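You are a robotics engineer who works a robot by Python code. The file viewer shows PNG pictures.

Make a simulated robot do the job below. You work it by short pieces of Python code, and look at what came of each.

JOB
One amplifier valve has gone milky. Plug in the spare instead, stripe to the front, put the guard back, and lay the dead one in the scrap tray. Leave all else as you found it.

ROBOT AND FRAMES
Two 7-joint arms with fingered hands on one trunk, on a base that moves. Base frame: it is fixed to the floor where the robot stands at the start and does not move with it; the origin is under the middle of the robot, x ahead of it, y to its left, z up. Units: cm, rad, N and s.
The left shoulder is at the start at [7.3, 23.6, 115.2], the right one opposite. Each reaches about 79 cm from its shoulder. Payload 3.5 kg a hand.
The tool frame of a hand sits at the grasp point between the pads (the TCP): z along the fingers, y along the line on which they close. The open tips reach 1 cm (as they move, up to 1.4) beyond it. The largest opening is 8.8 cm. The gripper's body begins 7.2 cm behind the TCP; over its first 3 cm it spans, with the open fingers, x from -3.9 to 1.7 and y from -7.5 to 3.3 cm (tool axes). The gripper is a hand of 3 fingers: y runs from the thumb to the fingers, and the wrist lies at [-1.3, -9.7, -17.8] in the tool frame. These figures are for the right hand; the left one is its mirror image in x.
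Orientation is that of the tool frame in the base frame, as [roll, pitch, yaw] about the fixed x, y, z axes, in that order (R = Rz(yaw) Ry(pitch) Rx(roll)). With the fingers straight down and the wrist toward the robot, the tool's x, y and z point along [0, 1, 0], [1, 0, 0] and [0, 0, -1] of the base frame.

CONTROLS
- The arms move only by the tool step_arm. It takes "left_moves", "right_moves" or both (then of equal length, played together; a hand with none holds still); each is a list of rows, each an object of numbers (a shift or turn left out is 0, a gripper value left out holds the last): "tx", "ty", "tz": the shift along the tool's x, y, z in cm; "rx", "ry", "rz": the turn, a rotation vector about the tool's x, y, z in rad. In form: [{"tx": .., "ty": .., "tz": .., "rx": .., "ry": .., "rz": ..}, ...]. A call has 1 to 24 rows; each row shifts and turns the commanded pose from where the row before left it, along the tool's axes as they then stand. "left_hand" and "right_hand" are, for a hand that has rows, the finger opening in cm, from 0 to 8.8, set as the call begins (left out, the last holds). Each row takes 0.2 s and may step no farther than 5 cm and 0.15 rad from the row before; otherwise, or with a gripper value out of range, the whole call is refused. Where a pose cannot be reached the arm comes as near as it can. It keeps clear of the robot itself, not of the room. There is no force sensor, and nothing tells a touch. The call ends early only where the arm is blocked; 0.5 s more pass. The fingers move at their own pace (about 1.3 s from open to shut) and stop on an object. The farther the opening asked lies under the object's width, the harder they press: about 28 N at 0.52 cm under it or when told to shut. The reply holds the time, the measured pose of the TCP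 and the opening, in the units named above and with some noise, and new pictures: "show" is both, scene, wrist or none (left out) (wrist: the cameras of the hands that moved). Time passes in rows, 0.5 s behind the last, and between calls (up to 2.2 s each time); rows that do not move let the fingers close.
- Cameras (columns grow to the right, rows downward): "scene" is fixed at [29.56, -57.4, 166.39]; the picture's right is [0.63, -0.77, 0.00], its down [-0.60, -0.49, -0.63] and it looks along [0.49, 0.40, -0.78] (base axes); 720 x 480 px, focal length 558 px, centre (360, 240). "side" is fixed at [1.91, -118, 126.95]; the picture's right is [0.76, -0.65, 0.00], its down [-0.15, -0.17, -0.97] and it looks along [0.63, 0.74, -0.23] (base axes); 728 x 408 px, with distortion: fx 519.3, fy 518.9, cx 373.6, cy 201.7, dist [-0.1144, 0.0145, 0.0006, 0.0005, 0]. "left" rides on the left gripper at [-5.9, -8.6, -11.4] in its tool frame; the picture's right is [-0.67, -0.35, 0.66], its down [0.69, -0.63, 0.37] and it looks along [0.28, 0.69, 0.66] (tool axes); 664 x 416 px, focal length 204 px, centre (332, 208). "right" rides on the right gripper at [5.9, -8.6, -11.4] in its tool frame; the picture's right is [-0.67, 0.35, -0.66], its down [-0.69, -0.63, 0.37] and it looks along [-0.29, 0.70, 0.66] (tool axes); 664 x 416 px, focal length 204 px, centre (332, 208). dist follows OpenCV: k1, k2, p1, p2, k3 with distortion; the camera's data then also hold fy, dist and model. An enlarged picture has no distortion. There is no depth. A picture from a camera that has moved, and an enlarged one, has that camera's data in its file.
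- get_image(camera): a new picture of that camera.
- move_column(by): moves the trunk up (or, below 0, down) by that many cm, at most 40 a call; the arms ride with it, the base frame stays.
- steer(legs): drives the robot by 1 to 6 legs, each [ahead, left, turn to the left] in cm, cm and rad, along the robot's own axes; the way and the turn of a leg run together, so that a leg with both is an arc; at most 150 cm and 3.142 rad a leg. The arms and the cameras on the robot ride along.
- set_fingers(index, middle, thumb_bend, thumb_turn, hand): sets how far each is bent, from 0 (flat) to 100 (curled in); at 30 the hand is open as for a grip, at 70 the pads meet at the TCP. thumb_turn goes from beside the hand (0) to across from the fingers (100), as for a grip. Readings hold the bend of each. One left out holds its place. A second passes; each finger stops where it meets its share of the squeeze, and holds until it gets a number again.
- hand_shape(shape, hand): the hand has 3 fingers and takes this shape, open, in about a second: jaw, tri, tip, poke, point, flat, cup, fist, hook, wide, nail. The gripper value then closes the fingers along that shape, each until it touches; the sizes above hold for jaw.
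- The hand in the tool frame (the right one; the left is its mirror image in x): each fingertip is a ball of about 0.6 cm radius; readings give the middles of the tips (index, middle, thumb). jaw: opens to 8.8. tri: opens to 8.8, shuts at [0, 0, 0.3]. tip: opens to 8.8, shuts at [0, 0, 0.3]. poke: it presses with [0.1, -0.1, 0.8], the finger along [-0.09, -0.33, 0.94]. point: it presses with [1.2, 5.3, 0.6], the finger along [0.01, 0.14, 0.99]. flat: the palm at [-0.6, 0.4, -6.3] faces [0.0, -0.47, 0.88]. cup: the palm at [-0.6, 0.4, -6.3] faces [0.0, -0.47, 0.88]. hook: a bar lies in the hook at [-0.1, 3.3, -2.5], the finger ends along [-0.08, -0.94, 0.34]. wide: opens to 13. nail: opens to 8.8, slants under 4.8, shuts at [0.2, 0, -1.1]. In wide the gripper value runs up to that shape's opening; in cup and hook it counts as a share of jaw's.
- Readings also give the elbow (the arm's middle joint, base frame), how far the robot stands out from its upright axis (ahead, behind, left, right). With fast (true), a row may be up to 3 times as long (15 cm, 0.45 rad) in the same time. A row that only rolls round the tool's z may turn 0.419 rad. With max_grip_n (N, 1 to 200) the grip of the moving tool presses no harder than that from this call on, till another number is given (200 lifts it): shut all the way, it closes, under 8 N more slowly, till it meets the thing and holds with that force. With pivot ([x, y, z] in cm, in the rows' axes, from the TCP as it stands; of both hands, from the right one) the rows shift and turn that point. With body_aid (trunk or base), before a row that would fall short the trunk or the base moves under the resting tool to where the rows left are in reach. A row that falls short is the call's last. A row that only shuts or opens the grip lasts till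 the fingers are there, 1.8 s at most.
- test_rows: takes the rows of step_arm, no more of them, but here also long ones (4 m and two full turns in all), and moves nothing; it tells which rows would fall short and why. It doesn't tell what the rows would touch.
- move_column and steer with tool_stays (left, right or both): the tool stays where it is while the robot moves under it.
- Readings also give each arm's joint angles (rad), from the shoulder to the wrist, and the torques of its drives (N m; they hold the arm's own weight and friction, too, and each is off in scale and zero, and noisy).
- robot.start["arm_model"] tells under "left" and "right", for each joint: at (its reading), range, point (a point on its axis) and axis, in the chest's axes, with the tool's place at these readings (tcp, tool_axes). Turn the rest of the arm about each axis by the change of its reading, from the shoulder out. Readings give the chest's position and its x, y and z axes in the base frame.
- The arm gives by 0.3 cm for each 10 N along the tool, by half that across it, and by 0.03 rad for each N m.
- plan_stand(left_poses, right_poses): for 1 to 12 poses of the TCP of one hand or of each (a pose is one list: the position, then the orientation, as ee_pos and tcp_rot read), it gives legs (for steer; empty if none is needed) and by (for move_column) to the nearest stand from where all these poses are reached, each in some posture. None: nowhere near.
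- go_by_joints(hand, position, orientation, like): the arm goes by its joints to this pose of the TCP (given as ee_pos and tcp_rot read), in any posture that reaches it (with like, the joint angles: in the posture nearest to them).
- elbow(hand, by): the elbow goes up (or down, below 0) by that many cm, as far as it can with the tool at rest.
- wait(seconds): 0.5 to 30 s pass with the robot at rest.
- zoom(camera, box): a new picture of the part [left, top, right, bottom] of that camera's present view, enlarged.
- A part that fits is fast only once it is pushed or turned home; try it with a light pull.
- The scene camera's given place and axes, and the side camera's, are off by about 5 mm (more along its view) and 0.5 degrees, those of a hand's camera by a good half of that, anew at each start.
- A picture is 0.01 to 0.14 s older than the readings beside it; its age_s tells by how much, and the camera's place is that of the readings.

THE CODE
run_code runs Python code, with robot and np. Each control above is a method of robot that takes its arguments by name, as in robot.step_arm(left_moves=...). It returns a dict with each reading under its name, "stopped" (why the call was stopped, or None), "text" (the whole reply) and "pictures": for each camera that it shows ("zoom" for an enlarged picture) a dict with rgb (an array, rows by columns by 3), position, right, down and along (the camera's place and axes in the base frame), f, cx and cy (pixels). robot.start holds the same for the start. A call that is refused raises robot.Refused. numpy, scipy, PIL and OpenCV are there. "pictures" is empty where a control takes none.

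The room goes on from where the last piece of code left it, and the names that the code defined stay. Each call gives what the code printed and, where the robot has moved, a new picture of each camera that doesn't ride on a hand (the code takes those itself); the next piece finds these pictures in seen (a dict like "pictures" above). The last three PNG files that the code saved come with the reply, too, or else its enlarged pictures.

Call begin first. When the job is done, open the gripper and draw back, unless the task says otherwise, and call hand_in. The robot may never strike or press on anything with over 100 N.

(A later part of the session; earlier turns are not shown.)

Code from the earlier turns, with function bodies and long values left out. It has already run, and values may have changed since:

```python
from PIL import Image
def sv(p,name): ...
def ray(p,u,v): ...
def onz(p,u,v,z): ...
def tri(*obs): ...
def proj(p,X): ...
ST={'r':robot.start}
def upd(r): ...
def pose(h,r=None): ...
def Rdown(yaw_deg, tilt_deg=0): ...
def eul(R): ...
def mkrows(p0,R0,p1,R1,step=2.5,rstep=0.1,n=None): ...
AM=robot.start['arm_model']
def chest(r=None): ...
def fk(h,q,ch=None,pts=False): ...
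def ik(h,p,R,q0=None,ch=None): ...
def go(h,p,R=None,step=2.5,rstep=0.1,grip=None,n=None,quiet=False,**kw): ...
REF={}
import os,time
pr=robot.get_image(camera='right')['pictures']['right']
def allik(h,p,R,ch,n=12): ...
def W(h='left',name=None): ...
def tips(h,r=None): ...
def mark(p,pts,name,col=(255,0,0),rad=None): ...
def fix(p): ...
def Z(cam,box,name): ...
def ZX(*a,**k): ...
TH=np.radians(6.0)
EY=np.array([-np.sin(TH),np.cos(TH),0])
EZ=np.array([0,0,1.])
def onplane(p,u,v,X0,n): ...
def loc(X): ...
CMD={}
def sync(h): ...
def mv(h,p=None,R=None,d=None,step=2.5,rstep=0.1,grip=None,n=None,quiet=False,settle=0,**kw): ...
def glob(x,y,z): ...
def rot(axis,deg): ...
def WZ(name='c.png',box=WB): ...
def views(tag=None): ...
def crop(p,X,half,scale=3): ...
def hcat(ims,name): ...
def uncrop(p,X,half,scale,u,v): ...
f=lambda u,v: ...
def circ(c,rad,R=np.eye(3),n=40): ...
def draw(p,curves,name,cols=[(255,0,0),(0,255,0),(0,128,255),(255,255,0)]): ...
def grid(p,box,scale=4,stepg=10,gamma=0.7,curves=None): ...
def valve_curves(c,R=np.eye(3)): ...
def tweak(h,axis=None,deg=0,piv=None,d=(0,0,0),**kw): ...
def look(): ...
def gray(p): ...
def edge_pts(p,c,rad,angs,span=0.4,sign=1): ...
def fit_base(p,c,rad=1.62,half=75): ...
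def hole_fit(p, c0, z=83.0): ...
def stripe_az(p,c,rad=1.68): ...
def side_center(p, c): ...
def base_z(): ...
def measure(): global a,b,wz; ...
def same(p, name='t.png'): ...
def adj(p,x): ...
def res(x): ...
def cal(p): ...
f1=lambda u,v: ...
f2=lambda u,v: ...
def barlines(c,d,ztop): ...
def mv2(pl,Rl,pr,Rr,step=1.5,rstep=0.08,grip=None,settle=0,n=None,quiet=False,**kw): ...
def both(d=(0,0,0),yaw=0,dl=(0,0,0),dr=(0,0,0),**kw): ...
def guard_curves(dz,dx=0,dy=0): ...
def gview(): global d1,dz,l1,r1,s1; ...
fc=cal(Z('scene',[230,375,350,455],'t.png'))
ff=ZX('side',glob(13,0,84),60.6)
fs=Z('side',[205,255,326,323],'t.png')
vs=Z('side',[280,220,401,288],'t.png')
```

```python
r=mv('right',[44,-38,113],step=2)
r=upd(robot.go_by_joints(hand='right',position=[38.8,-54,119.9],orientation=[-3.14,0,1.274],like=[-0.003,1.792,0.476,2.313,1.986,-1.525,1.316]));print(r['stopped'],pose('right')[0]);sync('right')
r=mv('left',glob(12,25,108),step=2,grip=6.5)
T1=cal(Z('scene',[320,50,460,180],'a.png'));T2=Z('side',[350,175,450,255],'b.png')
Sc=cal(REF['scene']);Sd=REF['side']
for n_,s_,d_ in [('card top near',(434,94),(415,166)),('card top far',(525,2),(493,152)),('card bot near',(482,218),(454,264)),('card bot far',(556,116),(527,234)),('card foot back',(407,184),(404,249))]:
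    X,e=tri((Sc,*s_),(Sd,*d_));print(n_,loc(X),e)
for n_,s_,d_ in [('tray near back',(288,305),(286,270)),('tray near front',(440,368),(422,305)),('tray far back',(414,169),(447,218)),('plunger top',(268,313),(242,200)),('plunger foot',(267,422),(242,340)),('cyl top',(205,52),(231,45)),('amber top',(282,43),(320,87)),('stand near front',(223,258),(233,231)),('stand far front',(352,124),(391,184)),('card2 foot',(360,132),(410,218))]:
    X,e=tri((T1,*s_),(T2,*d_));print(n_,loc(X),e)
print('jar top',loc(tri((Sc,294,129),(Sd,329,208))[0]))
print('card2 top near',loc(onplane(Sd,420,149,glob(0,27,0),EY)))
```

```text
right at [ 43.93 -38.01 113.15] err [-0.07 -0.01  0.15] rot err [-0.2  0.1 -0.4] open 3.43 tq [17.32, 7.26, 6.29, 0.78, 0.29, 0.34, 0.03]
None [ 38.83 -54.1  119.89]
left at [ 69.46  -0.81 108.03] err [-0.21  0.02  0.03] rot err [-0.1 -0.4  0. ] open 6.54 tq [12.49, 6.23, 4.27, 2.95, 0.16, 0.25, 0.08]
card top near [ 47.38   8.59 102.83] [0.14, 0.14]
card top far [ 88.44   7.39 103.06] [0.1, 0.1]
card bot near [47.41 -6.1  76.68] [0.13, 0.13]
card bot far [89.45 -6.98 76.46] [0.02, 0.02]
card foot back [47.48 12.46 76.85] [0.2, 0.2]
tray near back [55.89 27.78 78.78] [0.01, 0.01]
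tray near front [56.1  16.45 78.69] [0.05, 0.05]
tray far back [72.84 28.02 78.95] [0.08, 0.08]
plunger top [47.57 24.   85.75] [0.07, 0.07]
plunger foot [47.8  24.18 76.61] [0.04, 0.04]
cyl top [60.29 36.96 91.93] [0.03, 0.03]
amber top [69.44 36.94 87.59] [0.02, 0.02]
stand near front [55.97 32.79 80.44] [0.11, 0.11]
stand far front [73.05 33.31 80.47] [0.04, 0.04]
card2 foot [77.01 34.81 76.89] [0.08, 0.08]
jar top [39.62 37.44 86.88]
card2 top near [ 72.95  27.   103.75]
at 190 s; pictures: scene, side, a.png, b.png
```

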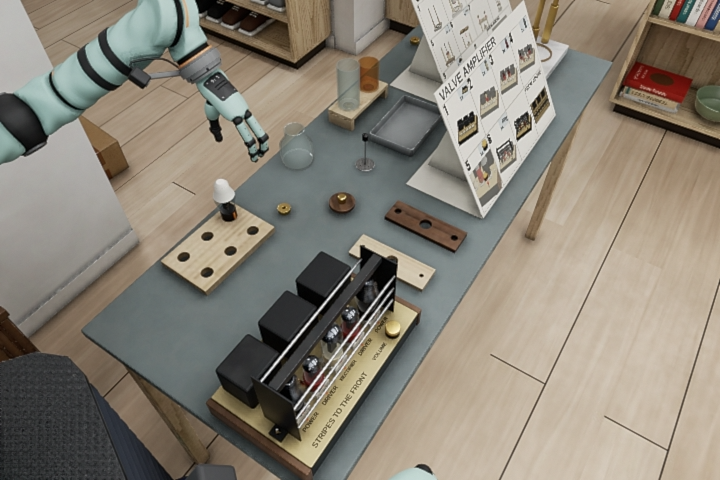

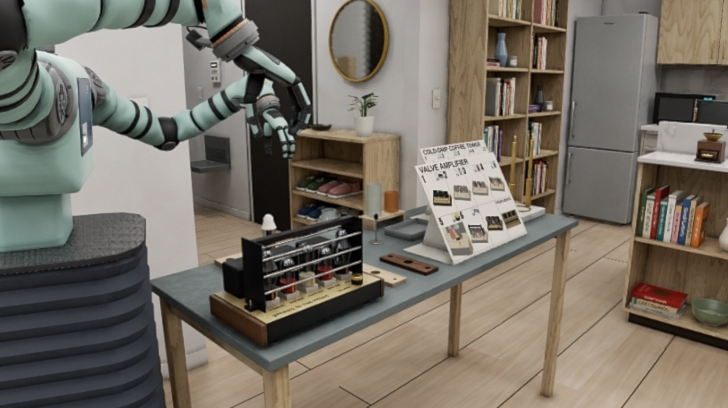

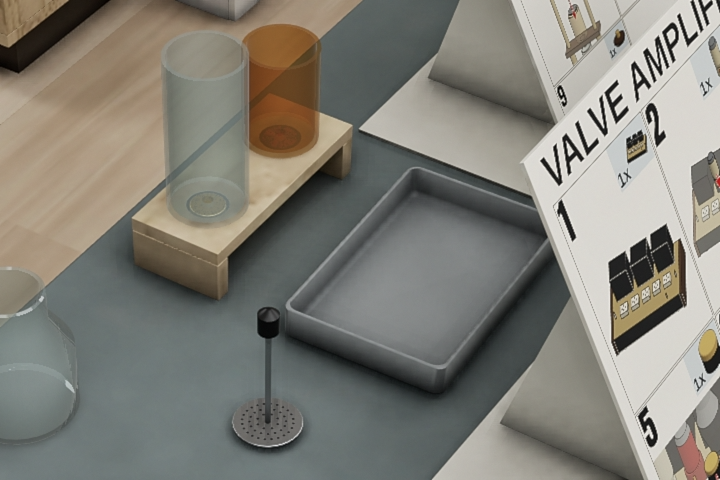

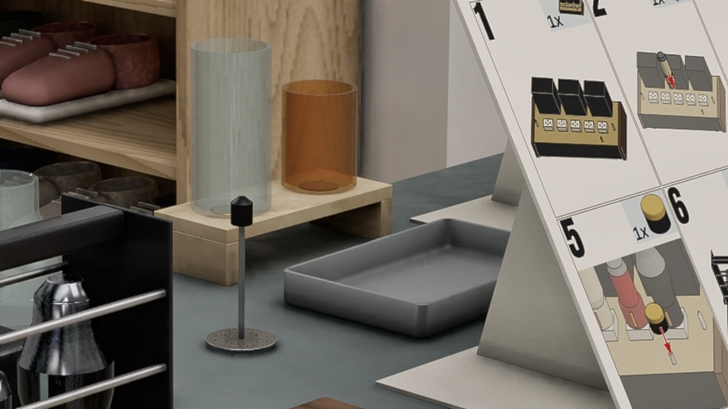

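```python
from scipy.spatial import cKDTree
pts=[]
def quad(a_,b_,c_,n=1.0):
    a_,b_,c_=map(np.array,(a_,b_,c_))
    for s in np.linspace(0,1,int(np.linalg.norm(b_-a_)/n)+2):
        for t in np.linspace(0,1,int(np.linalg.norm(c_-a_)/n)+2): pts.append(glob(*(a_+s*(b_-a_)+t*(c_-a_))))
def cyl(x,y,r_,z0,z1):
    for z in np.arange(z0,z1+.01,(z1-z0)/int(z1-z0+1)):
        for t in np.linspace(0,6.28,14): pts.append(glob(x+r_*np.cos(t),y+r_*np.sin(t),z))
quad((47.4,-6.5,76.5),(89.4,-6.5,76.5),(47.4,8.6,103));quad((50,12.5,76.5),(87,12.5,76.5),(50,5,97))
quad((77,16,76.5),(119,16,76.5),(77,31,103));quad((79,35,76.5),(117,35,76.5),(79,27.5,97))
cyl(47.7,24.1,0.7,76.5,85.9);cyl(60.3,37,2.6,80,92);cyl(69.4,37,2.6,80,87.7);cyl(39.6,37.4,4.2,76.5,87)
quad((56,33,80.5),(73,33,80.5),(56,41,80.5));quad((-14,-3.6,96),(14,-3.6,96),(-14,3.6,96));quad((-14,5,89),(14,5,89),(-14,12,89))
OB=cKDTree(np.array(pts))
rx,ry,rh=ST['r']['robot x, y, heading'];c0,C0=chest()
c_rel=rot(EZ,-np.degrees(rh))@(c0-[rx,ry,0]);C_rel=rot(EZ,-np.degrees(rh))@C0
def chest_at(x,y,hd): Q=rot(EZ,hd);return (Q@c_rel+[x,y,0],Q@C_rel)
def clear(q,ch,detail=False):
    p,R,P=fk('left',q,ch,True)
    wrist=p+R@[1.3,-9.7,-17.8];caps=[('upper',P[1],P[3],6),('fore',P[3],wrist,5.3),('hand',wrist,p+R@[1,-2,-8],4.2),('cam',p+R@[-6.2,-9.4,-12.2],p+R@[-3,-9,-15],2.6),('fing',p+R@[0,3,-6],p+R@[0,4,-1],1.8),('thumb',p+R@[0,-4,-7],p+R@[0,-3.6,0],1.6)]
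    d={n_:float(OB.query(np.linspace(a_,b_,12))[0].min()-r_) for n_,a_,b_,r_ in caps}
    return d if detail else min(d.values())
def Rside(az,al):
    d=np.array([np.cos(np.radians(az)),np.sin(np.radians(az)),0]);ca,sa=np.cos(np.radians(al)),np.sin(np.radians(al))
    z=d*ca-EZ*sa;x=-EZ*ca-d*sa;return np.c_[x,np.cross(z,x),z]
def Rlay(az,al,roll=0):
    # az: base azimuth of the valve's top
    t=np.array([np.cos(np.radians(az)),np.sin(np.radians(az)),0])
    return rot(t,roll)@rot(np.cross(EZ,t),90)@Rside(az,al)
DV=np.array([73.55,13.5,83.6])
rg=np.array(AM['left']['range']);marg=lambda q:min((q-rg[:,0]).min(),(rg[:,1]-q).min())
for al in(15,25):
  for az in(-50,-30,-10):
    sol=allik('left',DV,Rside(az,al),chest(),n=8)
    sol.sort(key=lambda q:-marg(q))
    print(al,az,[(q.round(2).tolist(),fk('left',q,pts=True)[2][3].round(0).tolist()) for q in sol[:2]])
print(ST['r']['left_joint angles'])
```

```text
15 -50 [([0.5, 1.08, -1.4, 1.31, -0.88, -1.01, -1.89], [42.0, 30.0, 111.0]), ([0.02, 0.72, -0.34, 1.29, -1.72, -0.34, -2.18], [31.0, 28.0, 102.0])]
15 -30 [([0.52, 1.0, -1.39, 1.42, -0.32, -1.37, -2.09], [42.0, 28.0, 109.0]), ([0.05, -0.01, 0.45, 1.4, -0.19, -0.04, 1.61], [26.0, 10.0, 95.0])]
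15 -10 [([0.27, 0.7, -0.79, 1.38, 1.94, 1.51, -0.18], [37.0, 24.0, 102.0]), ([0.29, 0.72, -0.84, 1.38, -0.28, -1.54, -2.4], [38.0, 24.0, 102.0])]
25 -50 [([-0.03, 0.5, 0.02, 1.41, 0.46, -0.16, 1.43], [28.0, 24.0, 98.0]), ([-0.03, 0.51, 0.0, 1.41, -2.84, 0.15, -1.69], [28.0, 24.0, 98.0])]
25 -30 [([0.83, 1.06, -1.8, 1.53, 0.01, -1.42, -2.07], [47.0, 27.0, 114.0]), ([0.28, 0.97, -0.93, 1.52, 2.21, 1.13, -0.11], [38.0, 30.0, 107.0])]
25 -10 [([0.26, 0.73, -0.74, 1.48, 2.13, 1.52, -0.42], [37.0, 25.0, 102.0]), ([1.02, 0.88, -2.01, 1.49, 2.67, 1.77, 0.23], [51.0, 21.0, 115.0])]
[0.74, 0.883, -0.187, 1.607, 2.101, -1.929, -0.028]
at 190 s; pictures: none, as the robot has not moved
```

```python
import itertools,time
t0=time.time()
TR=glob(64.6,22.2,78.8)
res_=[]
def best_posture(p,R,ch,seeds):
    best=None
    for q0 in seeds:
        q,e=ik('left',p,R,q0=q0,ch=ch)
        if e<0.25 and marg(q)>0.12:
            c_=clear(q,ch)
            if best is None or c_>best[0]: best=(c_,q)
    return best
seeds=[[1.0,0.5,-0.8,1.0,1.3,-1.3,0.],[1.0,0.9,-1.3,1.1,1.8,-1.2,0.],[0.8,0.3,0,1.0,1.0,-1.6,0.5]]
# first without IK: clearance of hand and camera only
def hand_clear(p,R):
    wrist=p+R@[1.3,-9.7,-17.8];caps=[(wrist,wrist,5.3),(wrist,p+R@[1,-2,-8],4.2),(p+R@[-6.2,-9.4,-12.2],p+R@[-3,-9,-15],2.6)]
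    return [round(float(OB.query(np.linspace(a_,b_,8))[0].min()-r_),1) for a_,b_,r_ in caps],loc(wrist)
for al in(10,20,30):
  for daz in(0,15,30):
    for roll in(-20,-10,0,10,20):
        R=Rlay(186+daz,al,roll);p=TR+0.6*np.array([np.cos(np.radians(186+daz)),np.sin(np.radians(186+daz)),0])
        hc,wl=hand_clear(p,R)
        if min(hc)>2.5: print(al,daz,roll,hc,wl)
```

```text
10 0 -20 [6.2, 6.8, 5.5] [62.19 25.24 98.8 ]
10 0 -10 [3.1, 3.9, 3.4] [62.19 28.67 97.97]
10 15 -20 [6.7, 7.3, 6.4] [61.48 24.51 98.8 ]
10 15 -10 [3.6, 4.4, 5.7] [60.6  27.83 97.97]
10 30 -20 [7.5, 7.4, 6.4] [60.99 23.63 98.8 ]
10 30 -10 [4.6, 5.3, 4.6] [59.28 26.6  97.97]
20 0 -20 [5.7, 6.4, 5.6] [59.13 25.44 98.25]
20 0 -10 [2.6, 3.4, 4.1] [59.13 28.77 97.39]
20 15 -20 [7.1, 7.2, 4.1] [58.48 23.92 98.25]
20 15 -10 [4.1, 4.9, 3.4] [57.62 27.13 97.39]
20 30 -20 [8.5, 6.7, 4.2] [58.24 22.27 98.25]
30 0 -20 [5.4, 6.2, 4.0] [56.23 25.82 97.21]
at 190 s; pictures: none, as the robot has not moved
```

```python
AL=20
def tray_pose(daz,roll):
    t=np.array([np.cos(np.radians(186+daz)),np.sin(np.radians(186+daz)),0]);return TR+0.6*t,Rlay(186+daz,AL,roll)
out=[]
for lx,ly,hd in itertools.product((22,30,38),(-37,),(0,20,45)):
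    X=glob(lx,ly,0);ch=chest_at(X[0],X[1],6+hd)
    p,R=tray_pose(10,-20)
    sols=[]
    for q0 in seeds+[[1.3,1.0,-1.6,1.0,2.2,-1,0.5],[1,0.3,-.5,.8,.5,-1,1.5]]:
        q,e=ik('left',p,R,q0=q0,ch=ch)
        if e<0.25: sols.append((round(clear(q,ch),1),round(marg(q),2),q.round(2).tolist(),loc(fk('left',q,ch,True)[2][3]).round(0).tolist(),round(clear(q,ch,True)['fore'],1)))
    print(lx,ly,hd,'shoulder',loc(fk('left',np.zeros(7),ch,True)[2][1]).round(0))
    for s in sols: print('    ',s)
```

```text
22 -37 0 shoulder [ 24. -13. 125.]
     (2.3, np.float64(0.71), [0.36, 0.91, -0.15, 0.75, 1.79, -1.33, -1.83], [36.0, 10.0, 108.0], 2.3)
     (3.8, np.float64(0.7), [0.44, 1.07, -0.63, 0.75, 2.16, -1.11, -1.91], [36.0, 12.0, 111.0], 3.8)
     (0.1, np.float64(0.71), [0.39, 0.72, 0.36, 0.75, 1.39, -1.56, -1.82], [37.0, 7.0, 105.0], 0.1)
     (4.0, np.float64(0.48), [0.52, 1.13, -0.92, 0.76, 2.38, -1.01, -1.99], [37.0, 12.0, 113.0], 4.5)
     (0.8, np.float64(0.71), [0.37, 0.78, 0.21, 0.75, 1.51, -1.5, -1.81], [36.0, 8.0, 106.0], 0.8)
22 -37 20 shoulder [ 16. -13. 125.]
22 -37 45 shoulder [  6. -18. 125.]
30 -37 0 shoulder [ 32. -13. 125.]
     (3.5, np.float64(1.09), [0.0, 0.93, 0.06, 1.13, 1.77, -1.34, -1.73], [34.0, 12.0, 107.0], 3.5)
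     (4.0, np.float64(0.75), [0.07, 1.21, -0.45, 1.13, 2.12, -0.99, -1.86], [36.0, 15.0, 113.0], 5.9)
     (0.6, np.float64(1.05), [0.09, 0.65, 0.5, 1.13, 1.47, -1.71, -1.71], [36.0, 7.0, 102.0], 0.6)
     (4.0, np.float64(0.53), [0.19, 1.32, -0.76, 1.14, 2.33, -0.83, -1.98], [38.0, 16.0, 116.0], 6.6)
     (1.7, np.float64(1.1), [0.04, 0.76, 0.33, 1.13, 1.59, -1.56, -1.7], [35.0, 9.0, 104.0], 1.7)
30 -37 20 shoulder [ 24. -13. 125.]
     (1.6, np.float64(0.67), [0.65, 0.72, -0.39, 0.71, 1.72, -1.37, -1.85], [36.0, 9.0, 108.0], 1.6)
     (3.0, np.float64(0.68), [0.73, 0.84, -0.83, 0.71, 2.05, -1.18, -1.9], [37.0, 11.0, 111.0], 3.0)
     (-0.5, np.float64(0.67), [0.62, 0.55, 0.12, 0.7, 1.33, -1.58, -1.86], [38.0, 6.0, 106.0], -0.5)
     (3.7, np.float64(0.61), [0.81, 0.89, -1.1, 0.72, 2.25, -1.08, -1.96], [37.0, 12.0, 112.0], 3.7)
     (0.2, np.float64(0.67), [0.62, 0.6, -0.04, 0.7, 1.45, -1.52, -1.85], [37.0, 7.0, 106.0], 0.2)
30 -37 45 shoulder [ 14. -18. 125.]
38 -37 0 shoulder [ 40. -13. 125.]
     (2.6, np.float64(0.88), [-0.27, 0.85, 0.29, 1.35, 1.74, -1.41, -1.74], [35.0, 10.0, 106.0], 2.6)
     (4.0, np.float64(0.85), [-0.31, 1.17, -0.12, 1.35, 2.01, -0.99, -1.86], [36.0, 15.0, 113.0], 5.9)
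     (-0.3, np.float64(0.97), [-0.13, 0.56, 0.65, 1.36, 1.53, -1.81, -1.71], [38.0, 5.0, 100.0], -0.3)
     (4.0, np.float64(0.18), [1.02, 1.48, -2.38, 1.36, 0.5, 0.58, -0.4], [52.0, 15.0, 125.0], 6.6)
     (1.1, np.float64(0.94), [-0.21, 0.7, 0.47, 1.35, 1.63, -1.62, -1.71], [36.0, 8.0, 103.0], 1.1)
38 -37 20 shoulder [ 32. -13. 125.]
     (2.9, np.float64(1.07), [0.34, 0.87, -0.3, 1.11, 1.75, -1.37, -1.74], [35.0, 11.0, 107.0], 2.9)
     (4.0, np.float64(0.84), [0.47, 1.07, -0.77, 1.11, 2.02, -1.08, -1.83], [35.0, 14.0, 112.0], 5.1)
     (0.0, np.float64(0.98), [0.32, 0.58, 0.21, 1.1, 1.44, -1.73, -1.73], [37.0, 6.0, 102.0], 0.0)
     (4.0, np.float64(0.67), [0.59, 1.14, -1.04, 1.12, 2.19, -0.94, -1.92], [37.0, 15.0, 114.0], 6.0)
     (1.2, np.float64(1.07), [0.31, 0.71, -0.01, 1.1, 1.58, -1.58, -1.72], [36.0, 8.0, 104.0], 1.2)
38 -37 45 shoulder [ 22. -18. 125.]
at 190 s; pictures: none, as the robot has not moved
```

```python
AZ=-25;RSD=Rside(AZ,AL);dd=np.array([np.cos(np.radians(AZ)),np.sin(np.radians(AZ)),0])
PRE=DV-6*dd+[0,0,20]
q,e=ik('left',PRE,RSD,q0=[0.28,0.97,-0.93,1.52,2.21,1.13,-0.11]);print(q.round(2),e,fk('left',q,pts=True)[2][3].round(0))
q2,e=ik('left',DV,RSD,q0=q);print(q2.round(2),e,fk('left',q2,pts=True)[2][3].round(0))
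r=upd(robot.go_by_joints(hand='left',position=PRE.tolist(),orientation=eul(RSD),like=q.tolist()));print(r['stopped'],pose('left')[0],r['left_joint angles'],r['left_elbow'])
CMD['left']=(PRE,RSD)
w=W('left','a.png')
```

```text
[ 0.21  1.51 -0.78  2.27  2.39  1.59 -0.31] 0.00019271080088515538 [ 37.  37. 121.]
[ 0.32  0.93 -1.01  1.48  2.11  1.29 -0.03] 0.00027474605864109705 [ 39.  29. 106.]
None [ 68.1   16.12 103.6 ] [0.202, 1.52, -0.78, 2.279, 2.384, 1.595, -0.302] [36.63, 37.44, 121.7]
at 194 s; pictures: scene, side, a.png
```

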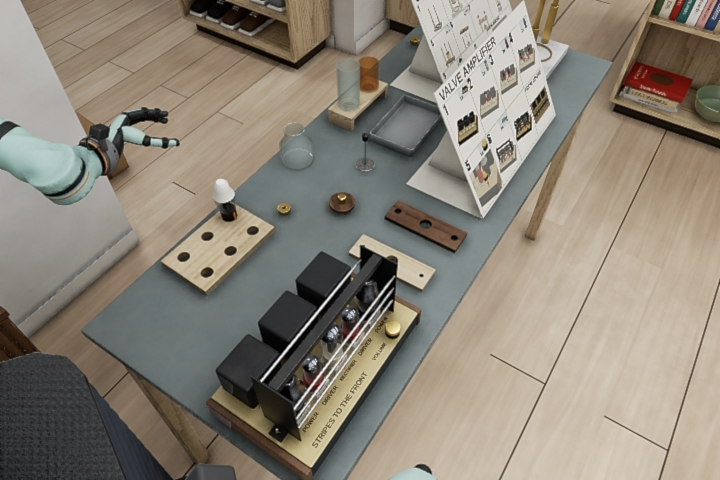

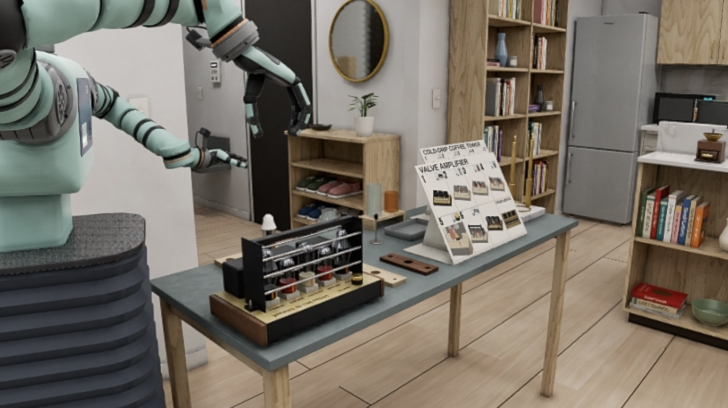

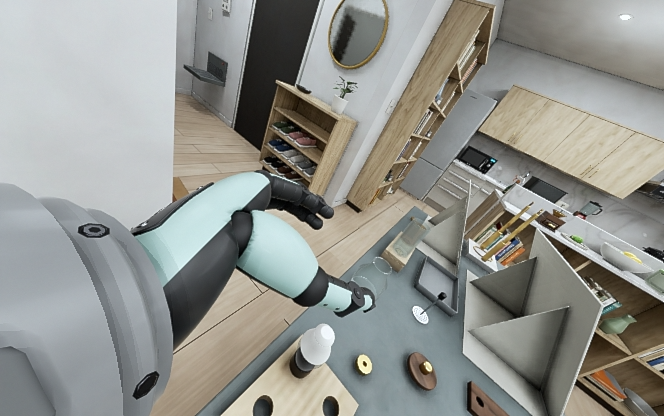

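```python
tz=WZ('a.png',box=[380,190,620,400])
r=mv('left',DV-6*dd+[0,0,8],step=1.5)
r=mv('left',DV-5*dd+[0,0,0.3],step=1.0,settle=1);print(r['left_elbow'],r['left_joint angles'])
wv=ZX('left',DV,75)
draw(wv,valve_curves(np.array([DV[0],DV[1],77.8])),'b.png')
sv(cal(ZX('scene',DV,80)),'c.png')
```

```text
left at [68.18 16.16 91.65] err [0.07 0.12 0.05] rot err [ 0.3 -0.2 -0.1] open 6.56 tq [4.44, 8.63, 4.56, 3.0, -0.52, 0.15, -0.02]
left at [68.97 15.75 83.98] err [-0.05  0.14  0.08] rot err [ 0.3 -0.1 -0.1] open 6.56 tq [5.0, 7.79, 4.33, 2.77, -0.54, 0.17, -0.08]
[35.83, 31.55, 107.3] [0.188, 1.019, -0.979, 1.642, 2.03, 1.363, -0.026]
at 199 s; pictures: scene, side, a.png, b.png, c.png
```

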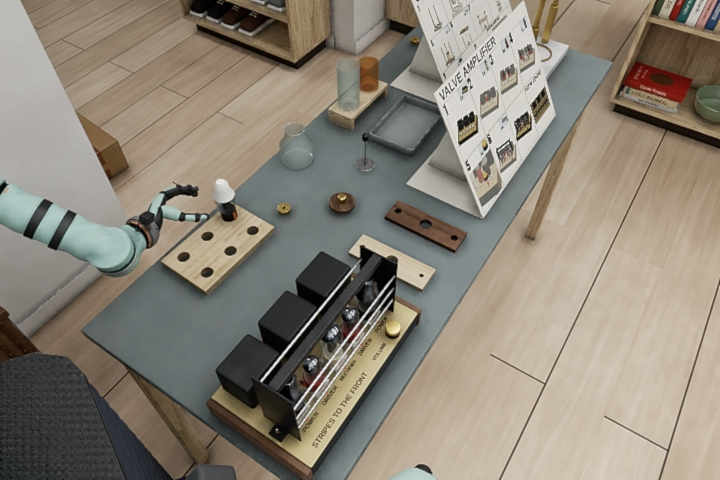

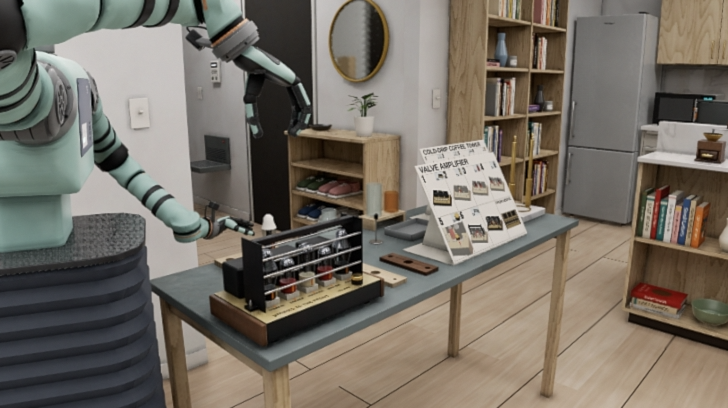

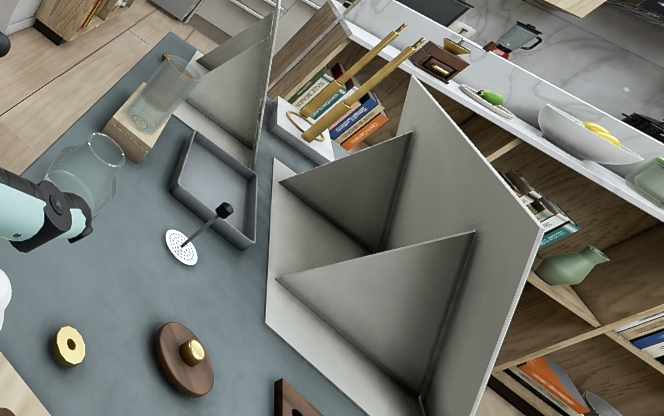

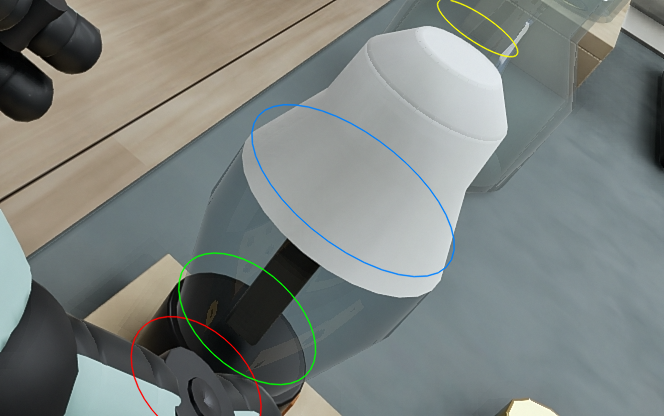

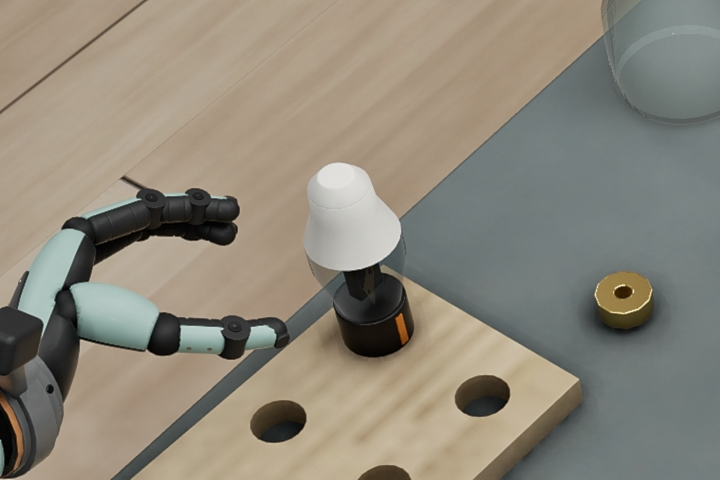

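```python
cs=cal(ZX('scene',DV,80));ds=ZX('side',DV,60.6);sv(ds,'a.png')
X,e=tri((cs,337,177),(wv,459,62));print(X,e)
print('scene only',onz(cs,337,177,88.22),'wrist only',onz(wv,459,62,88.22),onz(wv,459,62,87.9))
mark(cs,tips('left'),'b.png',rad=0.6)
mark(wv,tips('left'),'c.png',rad=0.6)
```

```text
[73.68 13.57 87.73] [0.28, 0.28]
scene only [73.57327566 13.49718766 88.22      ] wrist only [71.67077016 13.16713653 88.22      ] [72.57641945 13.26359327 87.9       ]
at 199 s; pictures: a.png, b.png, c.png
```

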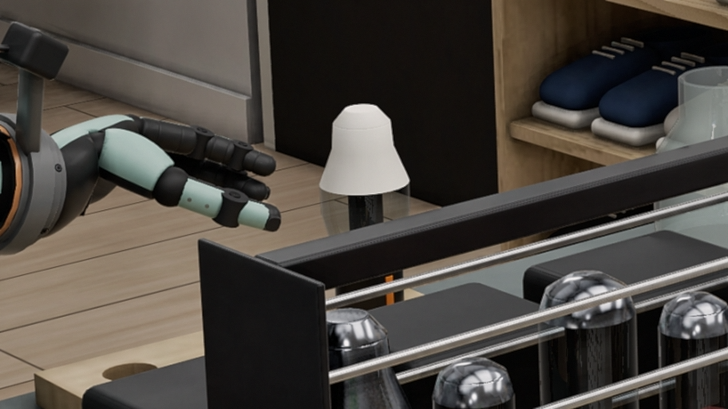

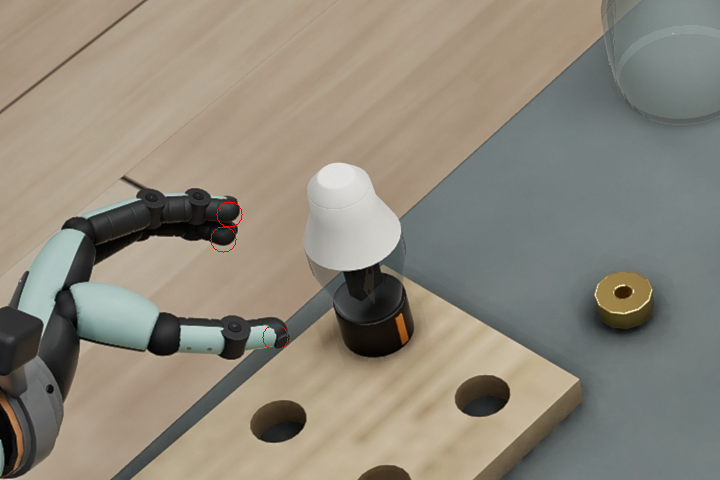

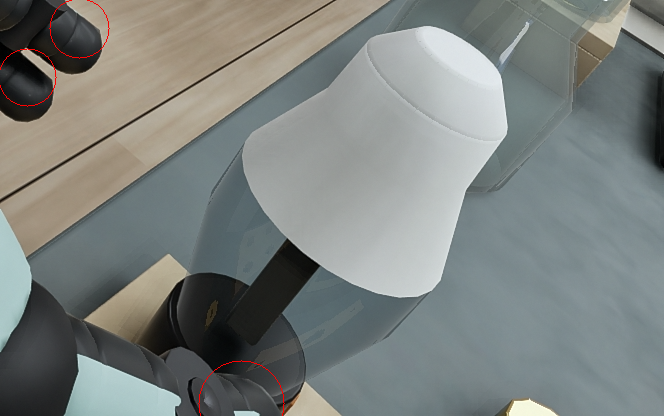

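```python
GD=np.array([73.55,13.45,83.65])
r=mv('left',GD,step=0.6,settle=1)
r=mv('left',grip=4.9,settle=3);print(r['left_fingertips'])
wv0=ZX('left',DV,85,'a.png')
r=mv('left',grip=0,max_grip_n=4,settle=3);print(r['left_fingertips'])
r=mv('left',grip=0,max_grip_n=11,settle=3);print(r['left_fingertips'])
wv=ZX('left',DV,85,'b.png');cs=cal(ZX('scene',DV,70,'c.png'))
```

```text
left at [73.54 13.46 83.56] err [-0.01  0.01 -0.09] rot err [ 0.3 -0.1 -0.1] open 6.56 tq [7.12, 8.07, 4.41, 2.18, -0.44, 0.13, -0.05]
left at [73.57 13.47 83.53] err [ 0.02  0.02 -0.12] rot err [ 0.3 -0.1 -0.1] open 4.86 tq [6.69, 6.76, 4.04, 2.72, -0.53, 0.12, -0.01]
[[-0.48, 3.02, 0.25], [0.89, 2.98, 0.28], [0.05, -3.15, 0.22]]
left at [73.56 13.46 83.55] err [ 0.01  0.01 -0.1 ] rot err [ 0.3 -0.1 -0.1] open 3.91 tq [6.64, 7.03, 4.12, 2.7, -0.59, 0.14, -0.01]
[[-0.47, 2.47, 0.35], [0.9, 2.55, 0.31], [-0.03, -2.66, 0.19]]
left at [73.56 13.47 83.56] err [ 0.01  0.02 -0.09] rot err [ 0.3 -0.1 -0.1] open 3.75 tq [6.53, 7.62, 4.13, 2.77, -0.58, 0.17, 0.0]
[[-0.48, 2.44, 0.25], [1.01, 2.41, 0.29], [0.02, -2.58, 0.26]]
at 205 s; pictures: scene, side, a.png, b.png, c.png
```

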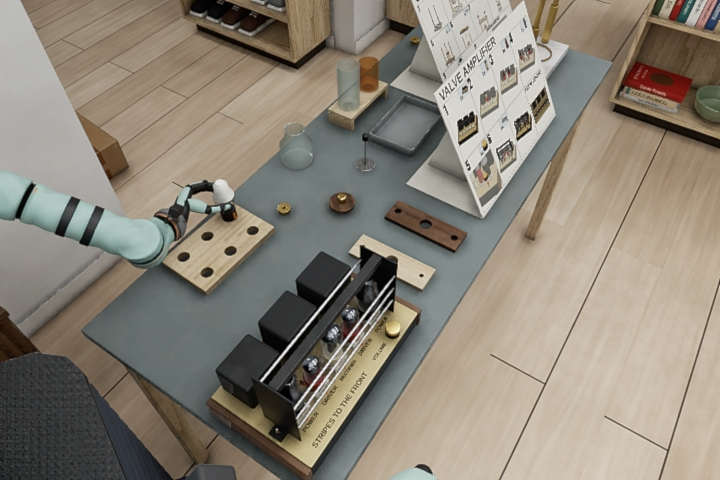

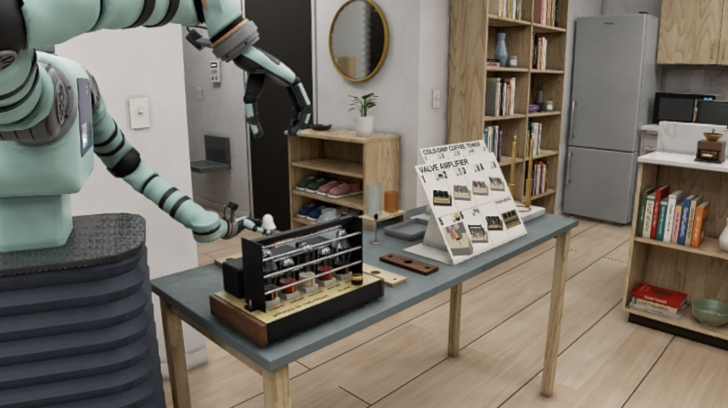

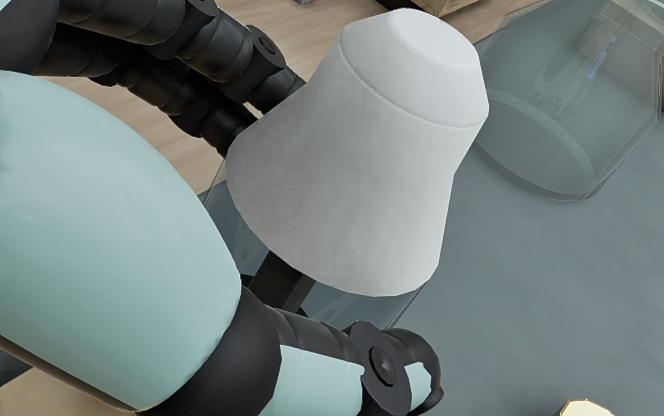

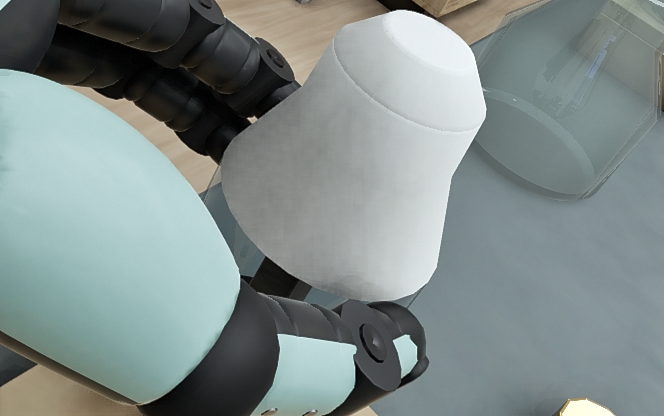

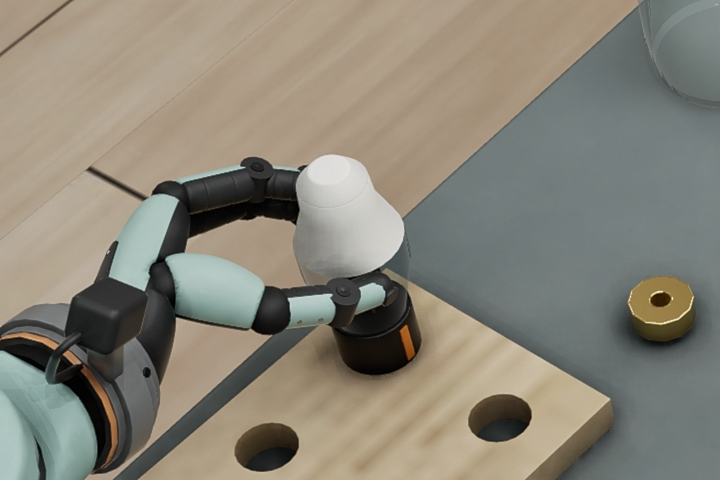

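```python
r=mv('left',d=[0,0,2.0],step=0.4,settle=1);print(r['left_fingertips'])
VB=[230,150,430,290]
v1=WZ('t.png',box=VB)
r=upd(robot.wait(seconds=5));print(r['left_fingertips'],r['left_opening'])
v2=WZ('t.png',box=VB);os.remove('t.png')
hcat([Image.fromarray(v1['rgb'][:,100:600]),Image.fromarray(v2['rgb'][:,100:600])],'a.png')
cs=cal(ZX('scene',DV,70,'c.png'))
```

```text
left at [73.54 13.49 85.72] err [-0.01  0.04  0.07] rot err [ 0.3 -0.2 -0.1] open 3.75 tq [7.48, 7.47, 4.76, 2.71, -0.65, 0.03, 0.01]
[[-0.48, 2.44, 0.25], [1.01, 2.41, 0.29], [0.02, -2.58, 0.26]]
[[-0.55, 2.4, 0.36], [1.01, 2.41, 0.29], [-0.11, -2.6, 0.3]] 3.63
at 212 s; pictures: scene, side, a.png, c.png
```

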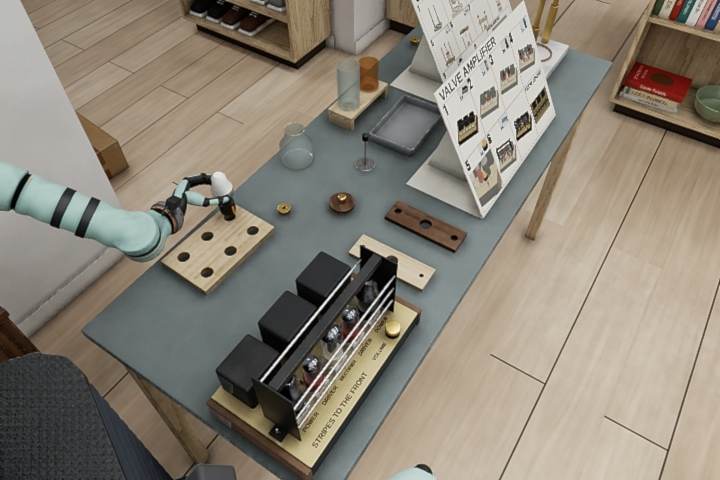

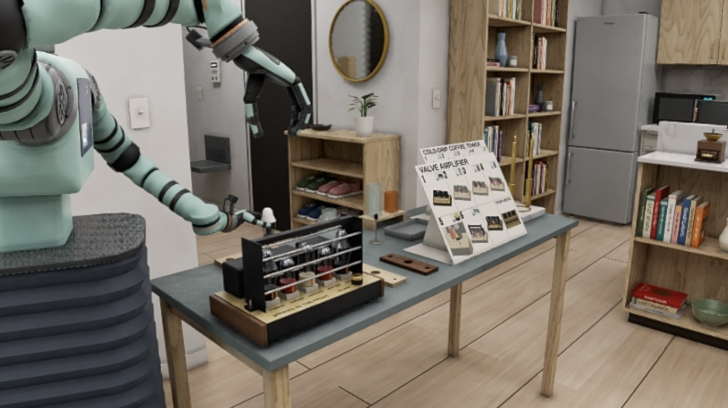

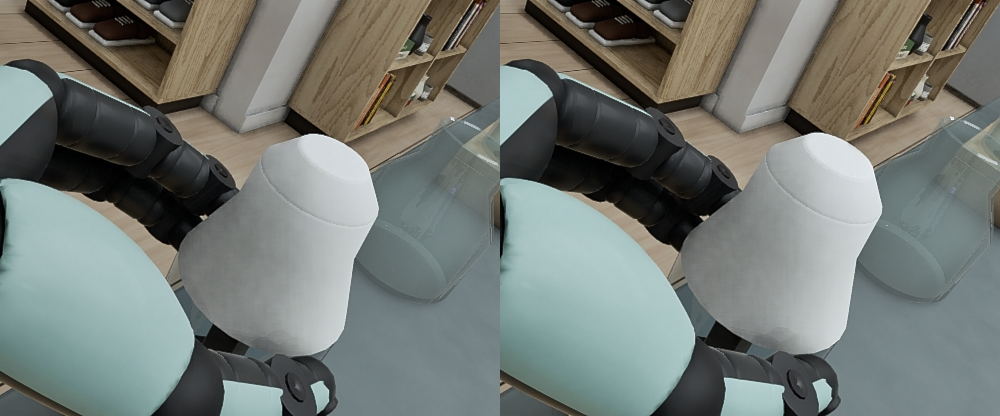

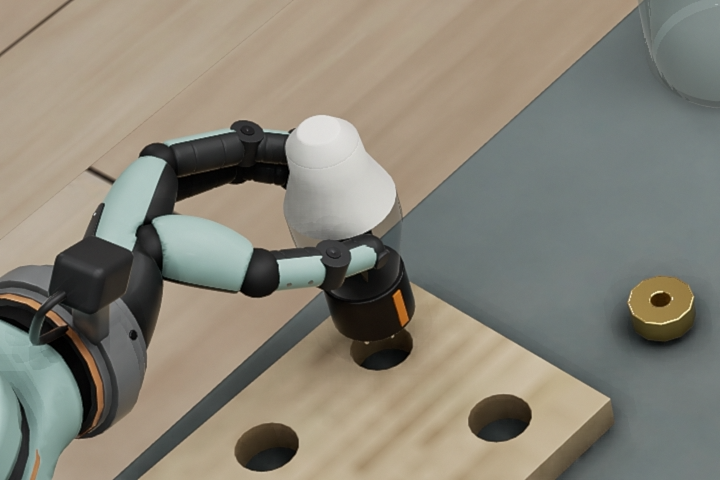

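```python
r=mv('left',d=[0,0,22],step=1.5,settle=1);print(r['left_fingertips'],r['left_joint angles'],r['left_elbow'],r['stands out'])
wr=W('right','a.png')
print('rug (first picture)',[onz(pr,*uv,0).round(0) for uv in[(256,305),(300,335),(195,410),(400,400)]],'pouf',onz(pr,430,380,0).round(0))
print(ST['r']['right_elbow'],pose('right')[0])
```

```text
left at [ 73.48  13.44 107.76] err [-0.07 -0.01  0.11] rot err [ 0.2  0.1 -0.1] open 3.63 tq [7.27, 8.66, 5.48, 1.44, -0.89, -0.16, 0.03]
[[-0.55, 2.4, 0.36], [1.01, 2.41, 0.29], [-0.03, -2.61, 0.24]] [0.417, 1.461, -0.747, 2.19, 2.594, 1.566, -0.469] [39.53, 35.84, 121.31] [51.2, 25.7, 59.7, 60.3]
rug (first picture) [array([ 57., -68.,   0.]), array([  58., -101.,    0.]), array([ 14., -70.,  -0.]), array([  61., -205.,    0.])] pouf [  89. -246.    0.]
[3.62, -64.55, 132.73] [ 38.86 -53.89 119.88]
at 215 s; pictures: scene, side, a.png
```

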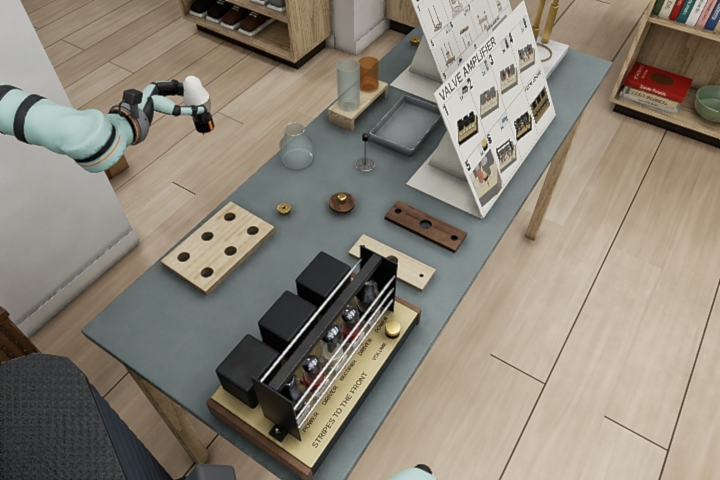

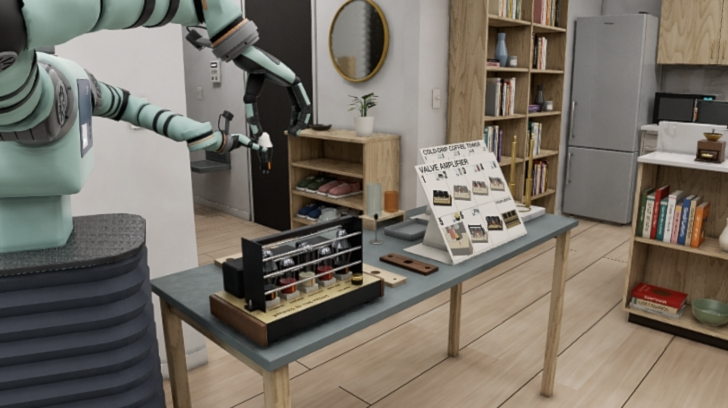

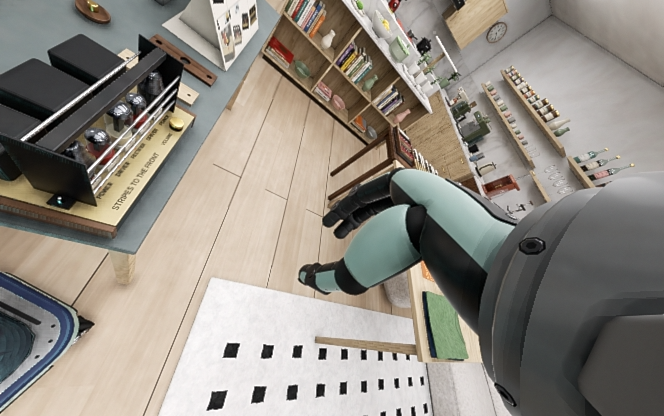

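```python
print('table2 leg',onz(wr,315,339,0).round(0),'top corner z75',onz(wr,420,360,75).round(0),onz(wr,468,360,75).round(0),onz(wr,410,280,75).round(0))
print('chair legs',onz(wr,330,175,0).round(0),onz(wr,330,200,0).round(0))
print('rug',onz(wr,212,277,0).round(0),onz(wr,160,412,0).round(0),onz(wr,415,320,0).round(0))
print('our leg',onz(wr,122,283,0).round(0))
def rloc(X): rx,ry,rh=ST['r']['robot x, y, heading'];return (rot(EZ,-np.degrees(rh))@(np.array(X)-[rx,ry,0])).round(1)
for z in(12,20): print('base',z,[rloc(onz(wr,*uv,z)) for uv in[(0,272),(40,290),(76,315),(76,335),(40,380),(0,412)]])
print('wheel',rloc(onz(wr,93,323,3)))
s1=cal(Z('scene',[0,330,200,480],'a.png'));d1=Z('side',[0,200,200,312],'b.png')
```

```text
table2 leg [  39. -145.    0.] top corner z75 [  36. -145.   75.] [  40. -196.   75.] [  69. -143.   75.]
chair legs [ 184. -130.    0.] [ 154. -136.    0.]
rug [ 57. -68.   0.] [  4. -73.   0.] [  75. -275.    0.]
our leg [ 45. -35.   0.]
base 12 [array([22.3, 11.4, 12. ]), array([22.9,  0.4, 12. ]), array([ 21.6, -12.9,  12. ]), array([ 17.4, -17.9,  12. ]), array([  5.8, -20.9,  12. ]), array([ -1.8, -20.1,  12. ])]
base 20 [array([22.6,  8.9, 20. ]), array([23.2, -1.4, 20. ]), array([ 22. , -13.8,  20. ]), array([ 18.1, -18.5,  20. ]), array([  7.3, -21.3,  20. ]), array([  0.1, -20.5,  20. ])]
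wheel [ 21.4 -18.    3. ]
at 215 s; pictures: a.png, b.png
```

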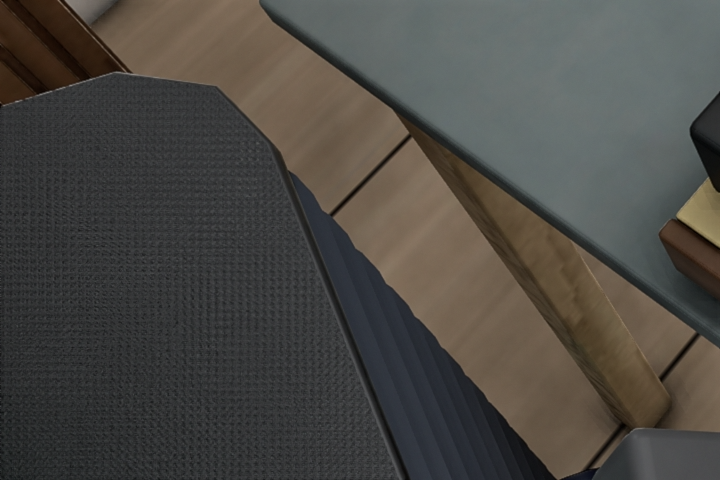

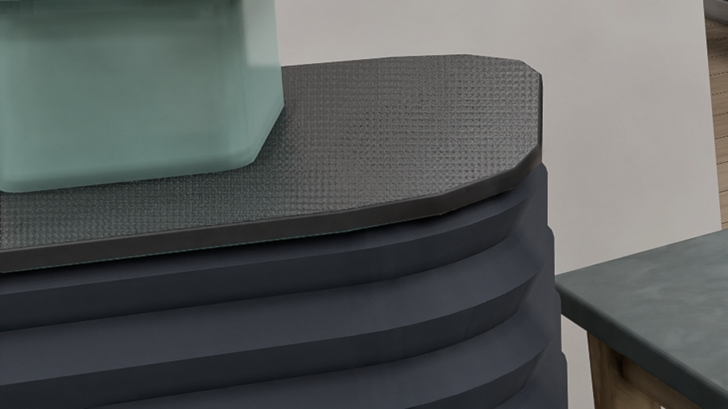

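```python
r=mv('left',d=[0,0,6],step=1.5,settle=1)
def drive(legs):
    r=upd(robot.steer(legs=legs));sync('left');sync('right')
    x,y,h=r['robot x, y, heading'];print(r['stopped'],r['robot x, y, heading'],'local',loc([x,y,0]),np.degrees(h)-6,r['left_fingertips'],r['left_opening']);return r
def leg_to(X):
    v=rloc([X[0],X[1],0]);return [float(v[0]),float(v[1]),0.]
x,y,h=ST['r']['robot x, y, heading'];Q=rot(EZ,-np.degrees(h))
l1=Q@[-5,-5,0];l2=Q@[0,-54,0]
r=drive([[float(l1[0]),float(l1[1]),0],[float(l2[0]),float(l2[1]),0]])
v2=WZ('a.png',box=VB)
```

```text
left at [ 73.54  13.32 113.61] err [-0.01 -0.13 -0.04] rot err [ 0.3  0.  -0. ] open 3.63 tq [7.46, 8.35, 6.08, 1.31, -0.81, -0.01, -0.1]
None [8.83, -71.18, -0.304] local [-55.86 -38.6    0.  ] -23.417916971977025 [[-0.55, 2.4, 0.36], [1.01, 2.41, 0.29], [-0.03, -2.61, 0.24]] 3.63
at 221 s; pictures: scene, side, a.png
```

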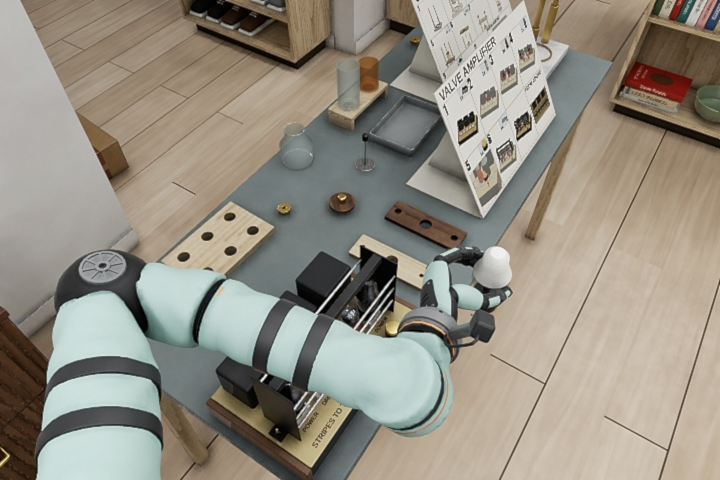

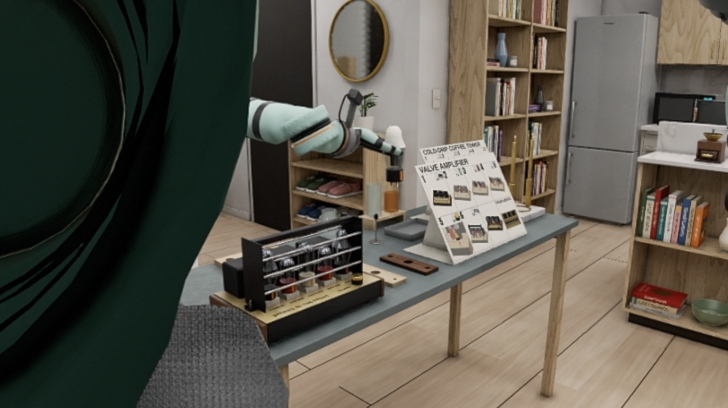

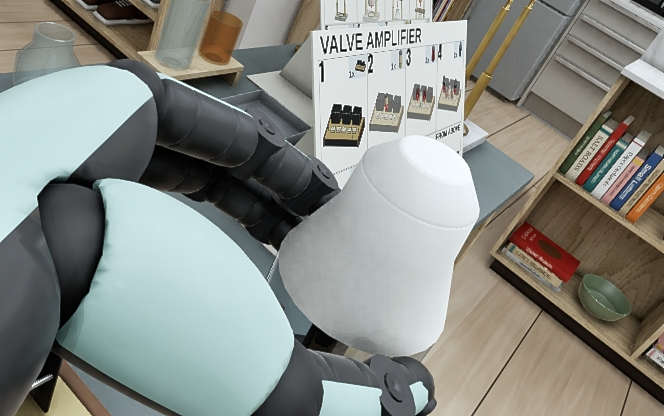

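```python
x,y,h=ST['r']['robot x, y, heading']
r=drive([[0,0,float(TH-h)]])
r=drive([leg_to(glob(-27,-41,0))])
print(loc(pose('left')[0]),r['left_joint angles'])
# pose for the tray, in the robot's frame at the final stand
STAND=glob(31,-37,0);chF=chest_at(STAND[0],STAND[1],6)
pT,RT=tray_pose(10,-20)
for z in(78.8,90,100,108,114):
    q,e=ik('left',np.r_[pT[:2],z],RT,q0=[0.1,1.25,-0.55,1.13,2.15,-0.95,-1.9],ch=chF);print(z,round(e,2),q.round(2),loc(fk('left',q,chF,True)[2][3]).round(0),{k:round(v,1) for k,v in clear(q,chF,True).items()})
```

```text
None [9.15, -71.11, 0.106] local [-55.54 -38.57   0.  ] 0.07335262838672563 [[-0.45, 2.33, 0.33], [1.01, 2.41, 0.29], [-0.03, -2.61, 0.24]] 3.71
None [37.86, -70.26, 0.105] local [-26.89 -40.72   0.  ] 0.016056848873644114 [[-0.49, 2.3, 0.31], [1.01, 2.41, 0.29], [0.11, -2.59, 0.23]] 3.72
[ 22.56   0.61 113.76] [0.569, 1.508, -0.696, 2.314, 2.704, 1.749, -0.667]
78.8 0.0 [ 0.06  1.26 -0.52  1.17  2.18 -0.92 -1.9 ] [ 37.  16. 114.] {'upper': 11.1, 'fore': 6.4, 'hand': 7.2, 'cam': 4.5, 'fing': 4.0, 'thumb': 6.0}
90 0.0 [-0.09  1.59 -0.42  1.46  2.36 -0.91 -1.78] [ 35.  18. 124.] {'upper': 19.0, 'fore': 11.8, 'hand': 9.1, 'cam': 12.0, 'fing': 7.9, 'thumb': 7.8}
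100 0.0 [-0.48  1.61  0.24  1.56  2.34 -1.22 -1.52] [ 32.  17. 127.] {'upper': 21.8, 'fore': 17.5, 'hand': 9.2, 'cam': 16.9, 'fing': 6.8, 'thumb': 11.6}
108 0.0 [-0.48  1.54  0.56  1.57  2.37 -1.6  -1.26] [ 31.  17. 126.] {'upper': 21.7, 'fore': 21.4, 'hand': 13.8, 'cam': 21.7, 'fing': 8.7, 'thumb': 14.3}
114 0.0 [-0.43  1.57  0.69  1.54  2.47 -1.83 -1.11] [ 32.  17. 127.] {'upper': 21.8, 'fore': 23.6, 'hand': 18.5, 'cam': 26.2, 'fing': 12.3, 'thumb': 17.5}
at 225 s; pictures: scene, side
```

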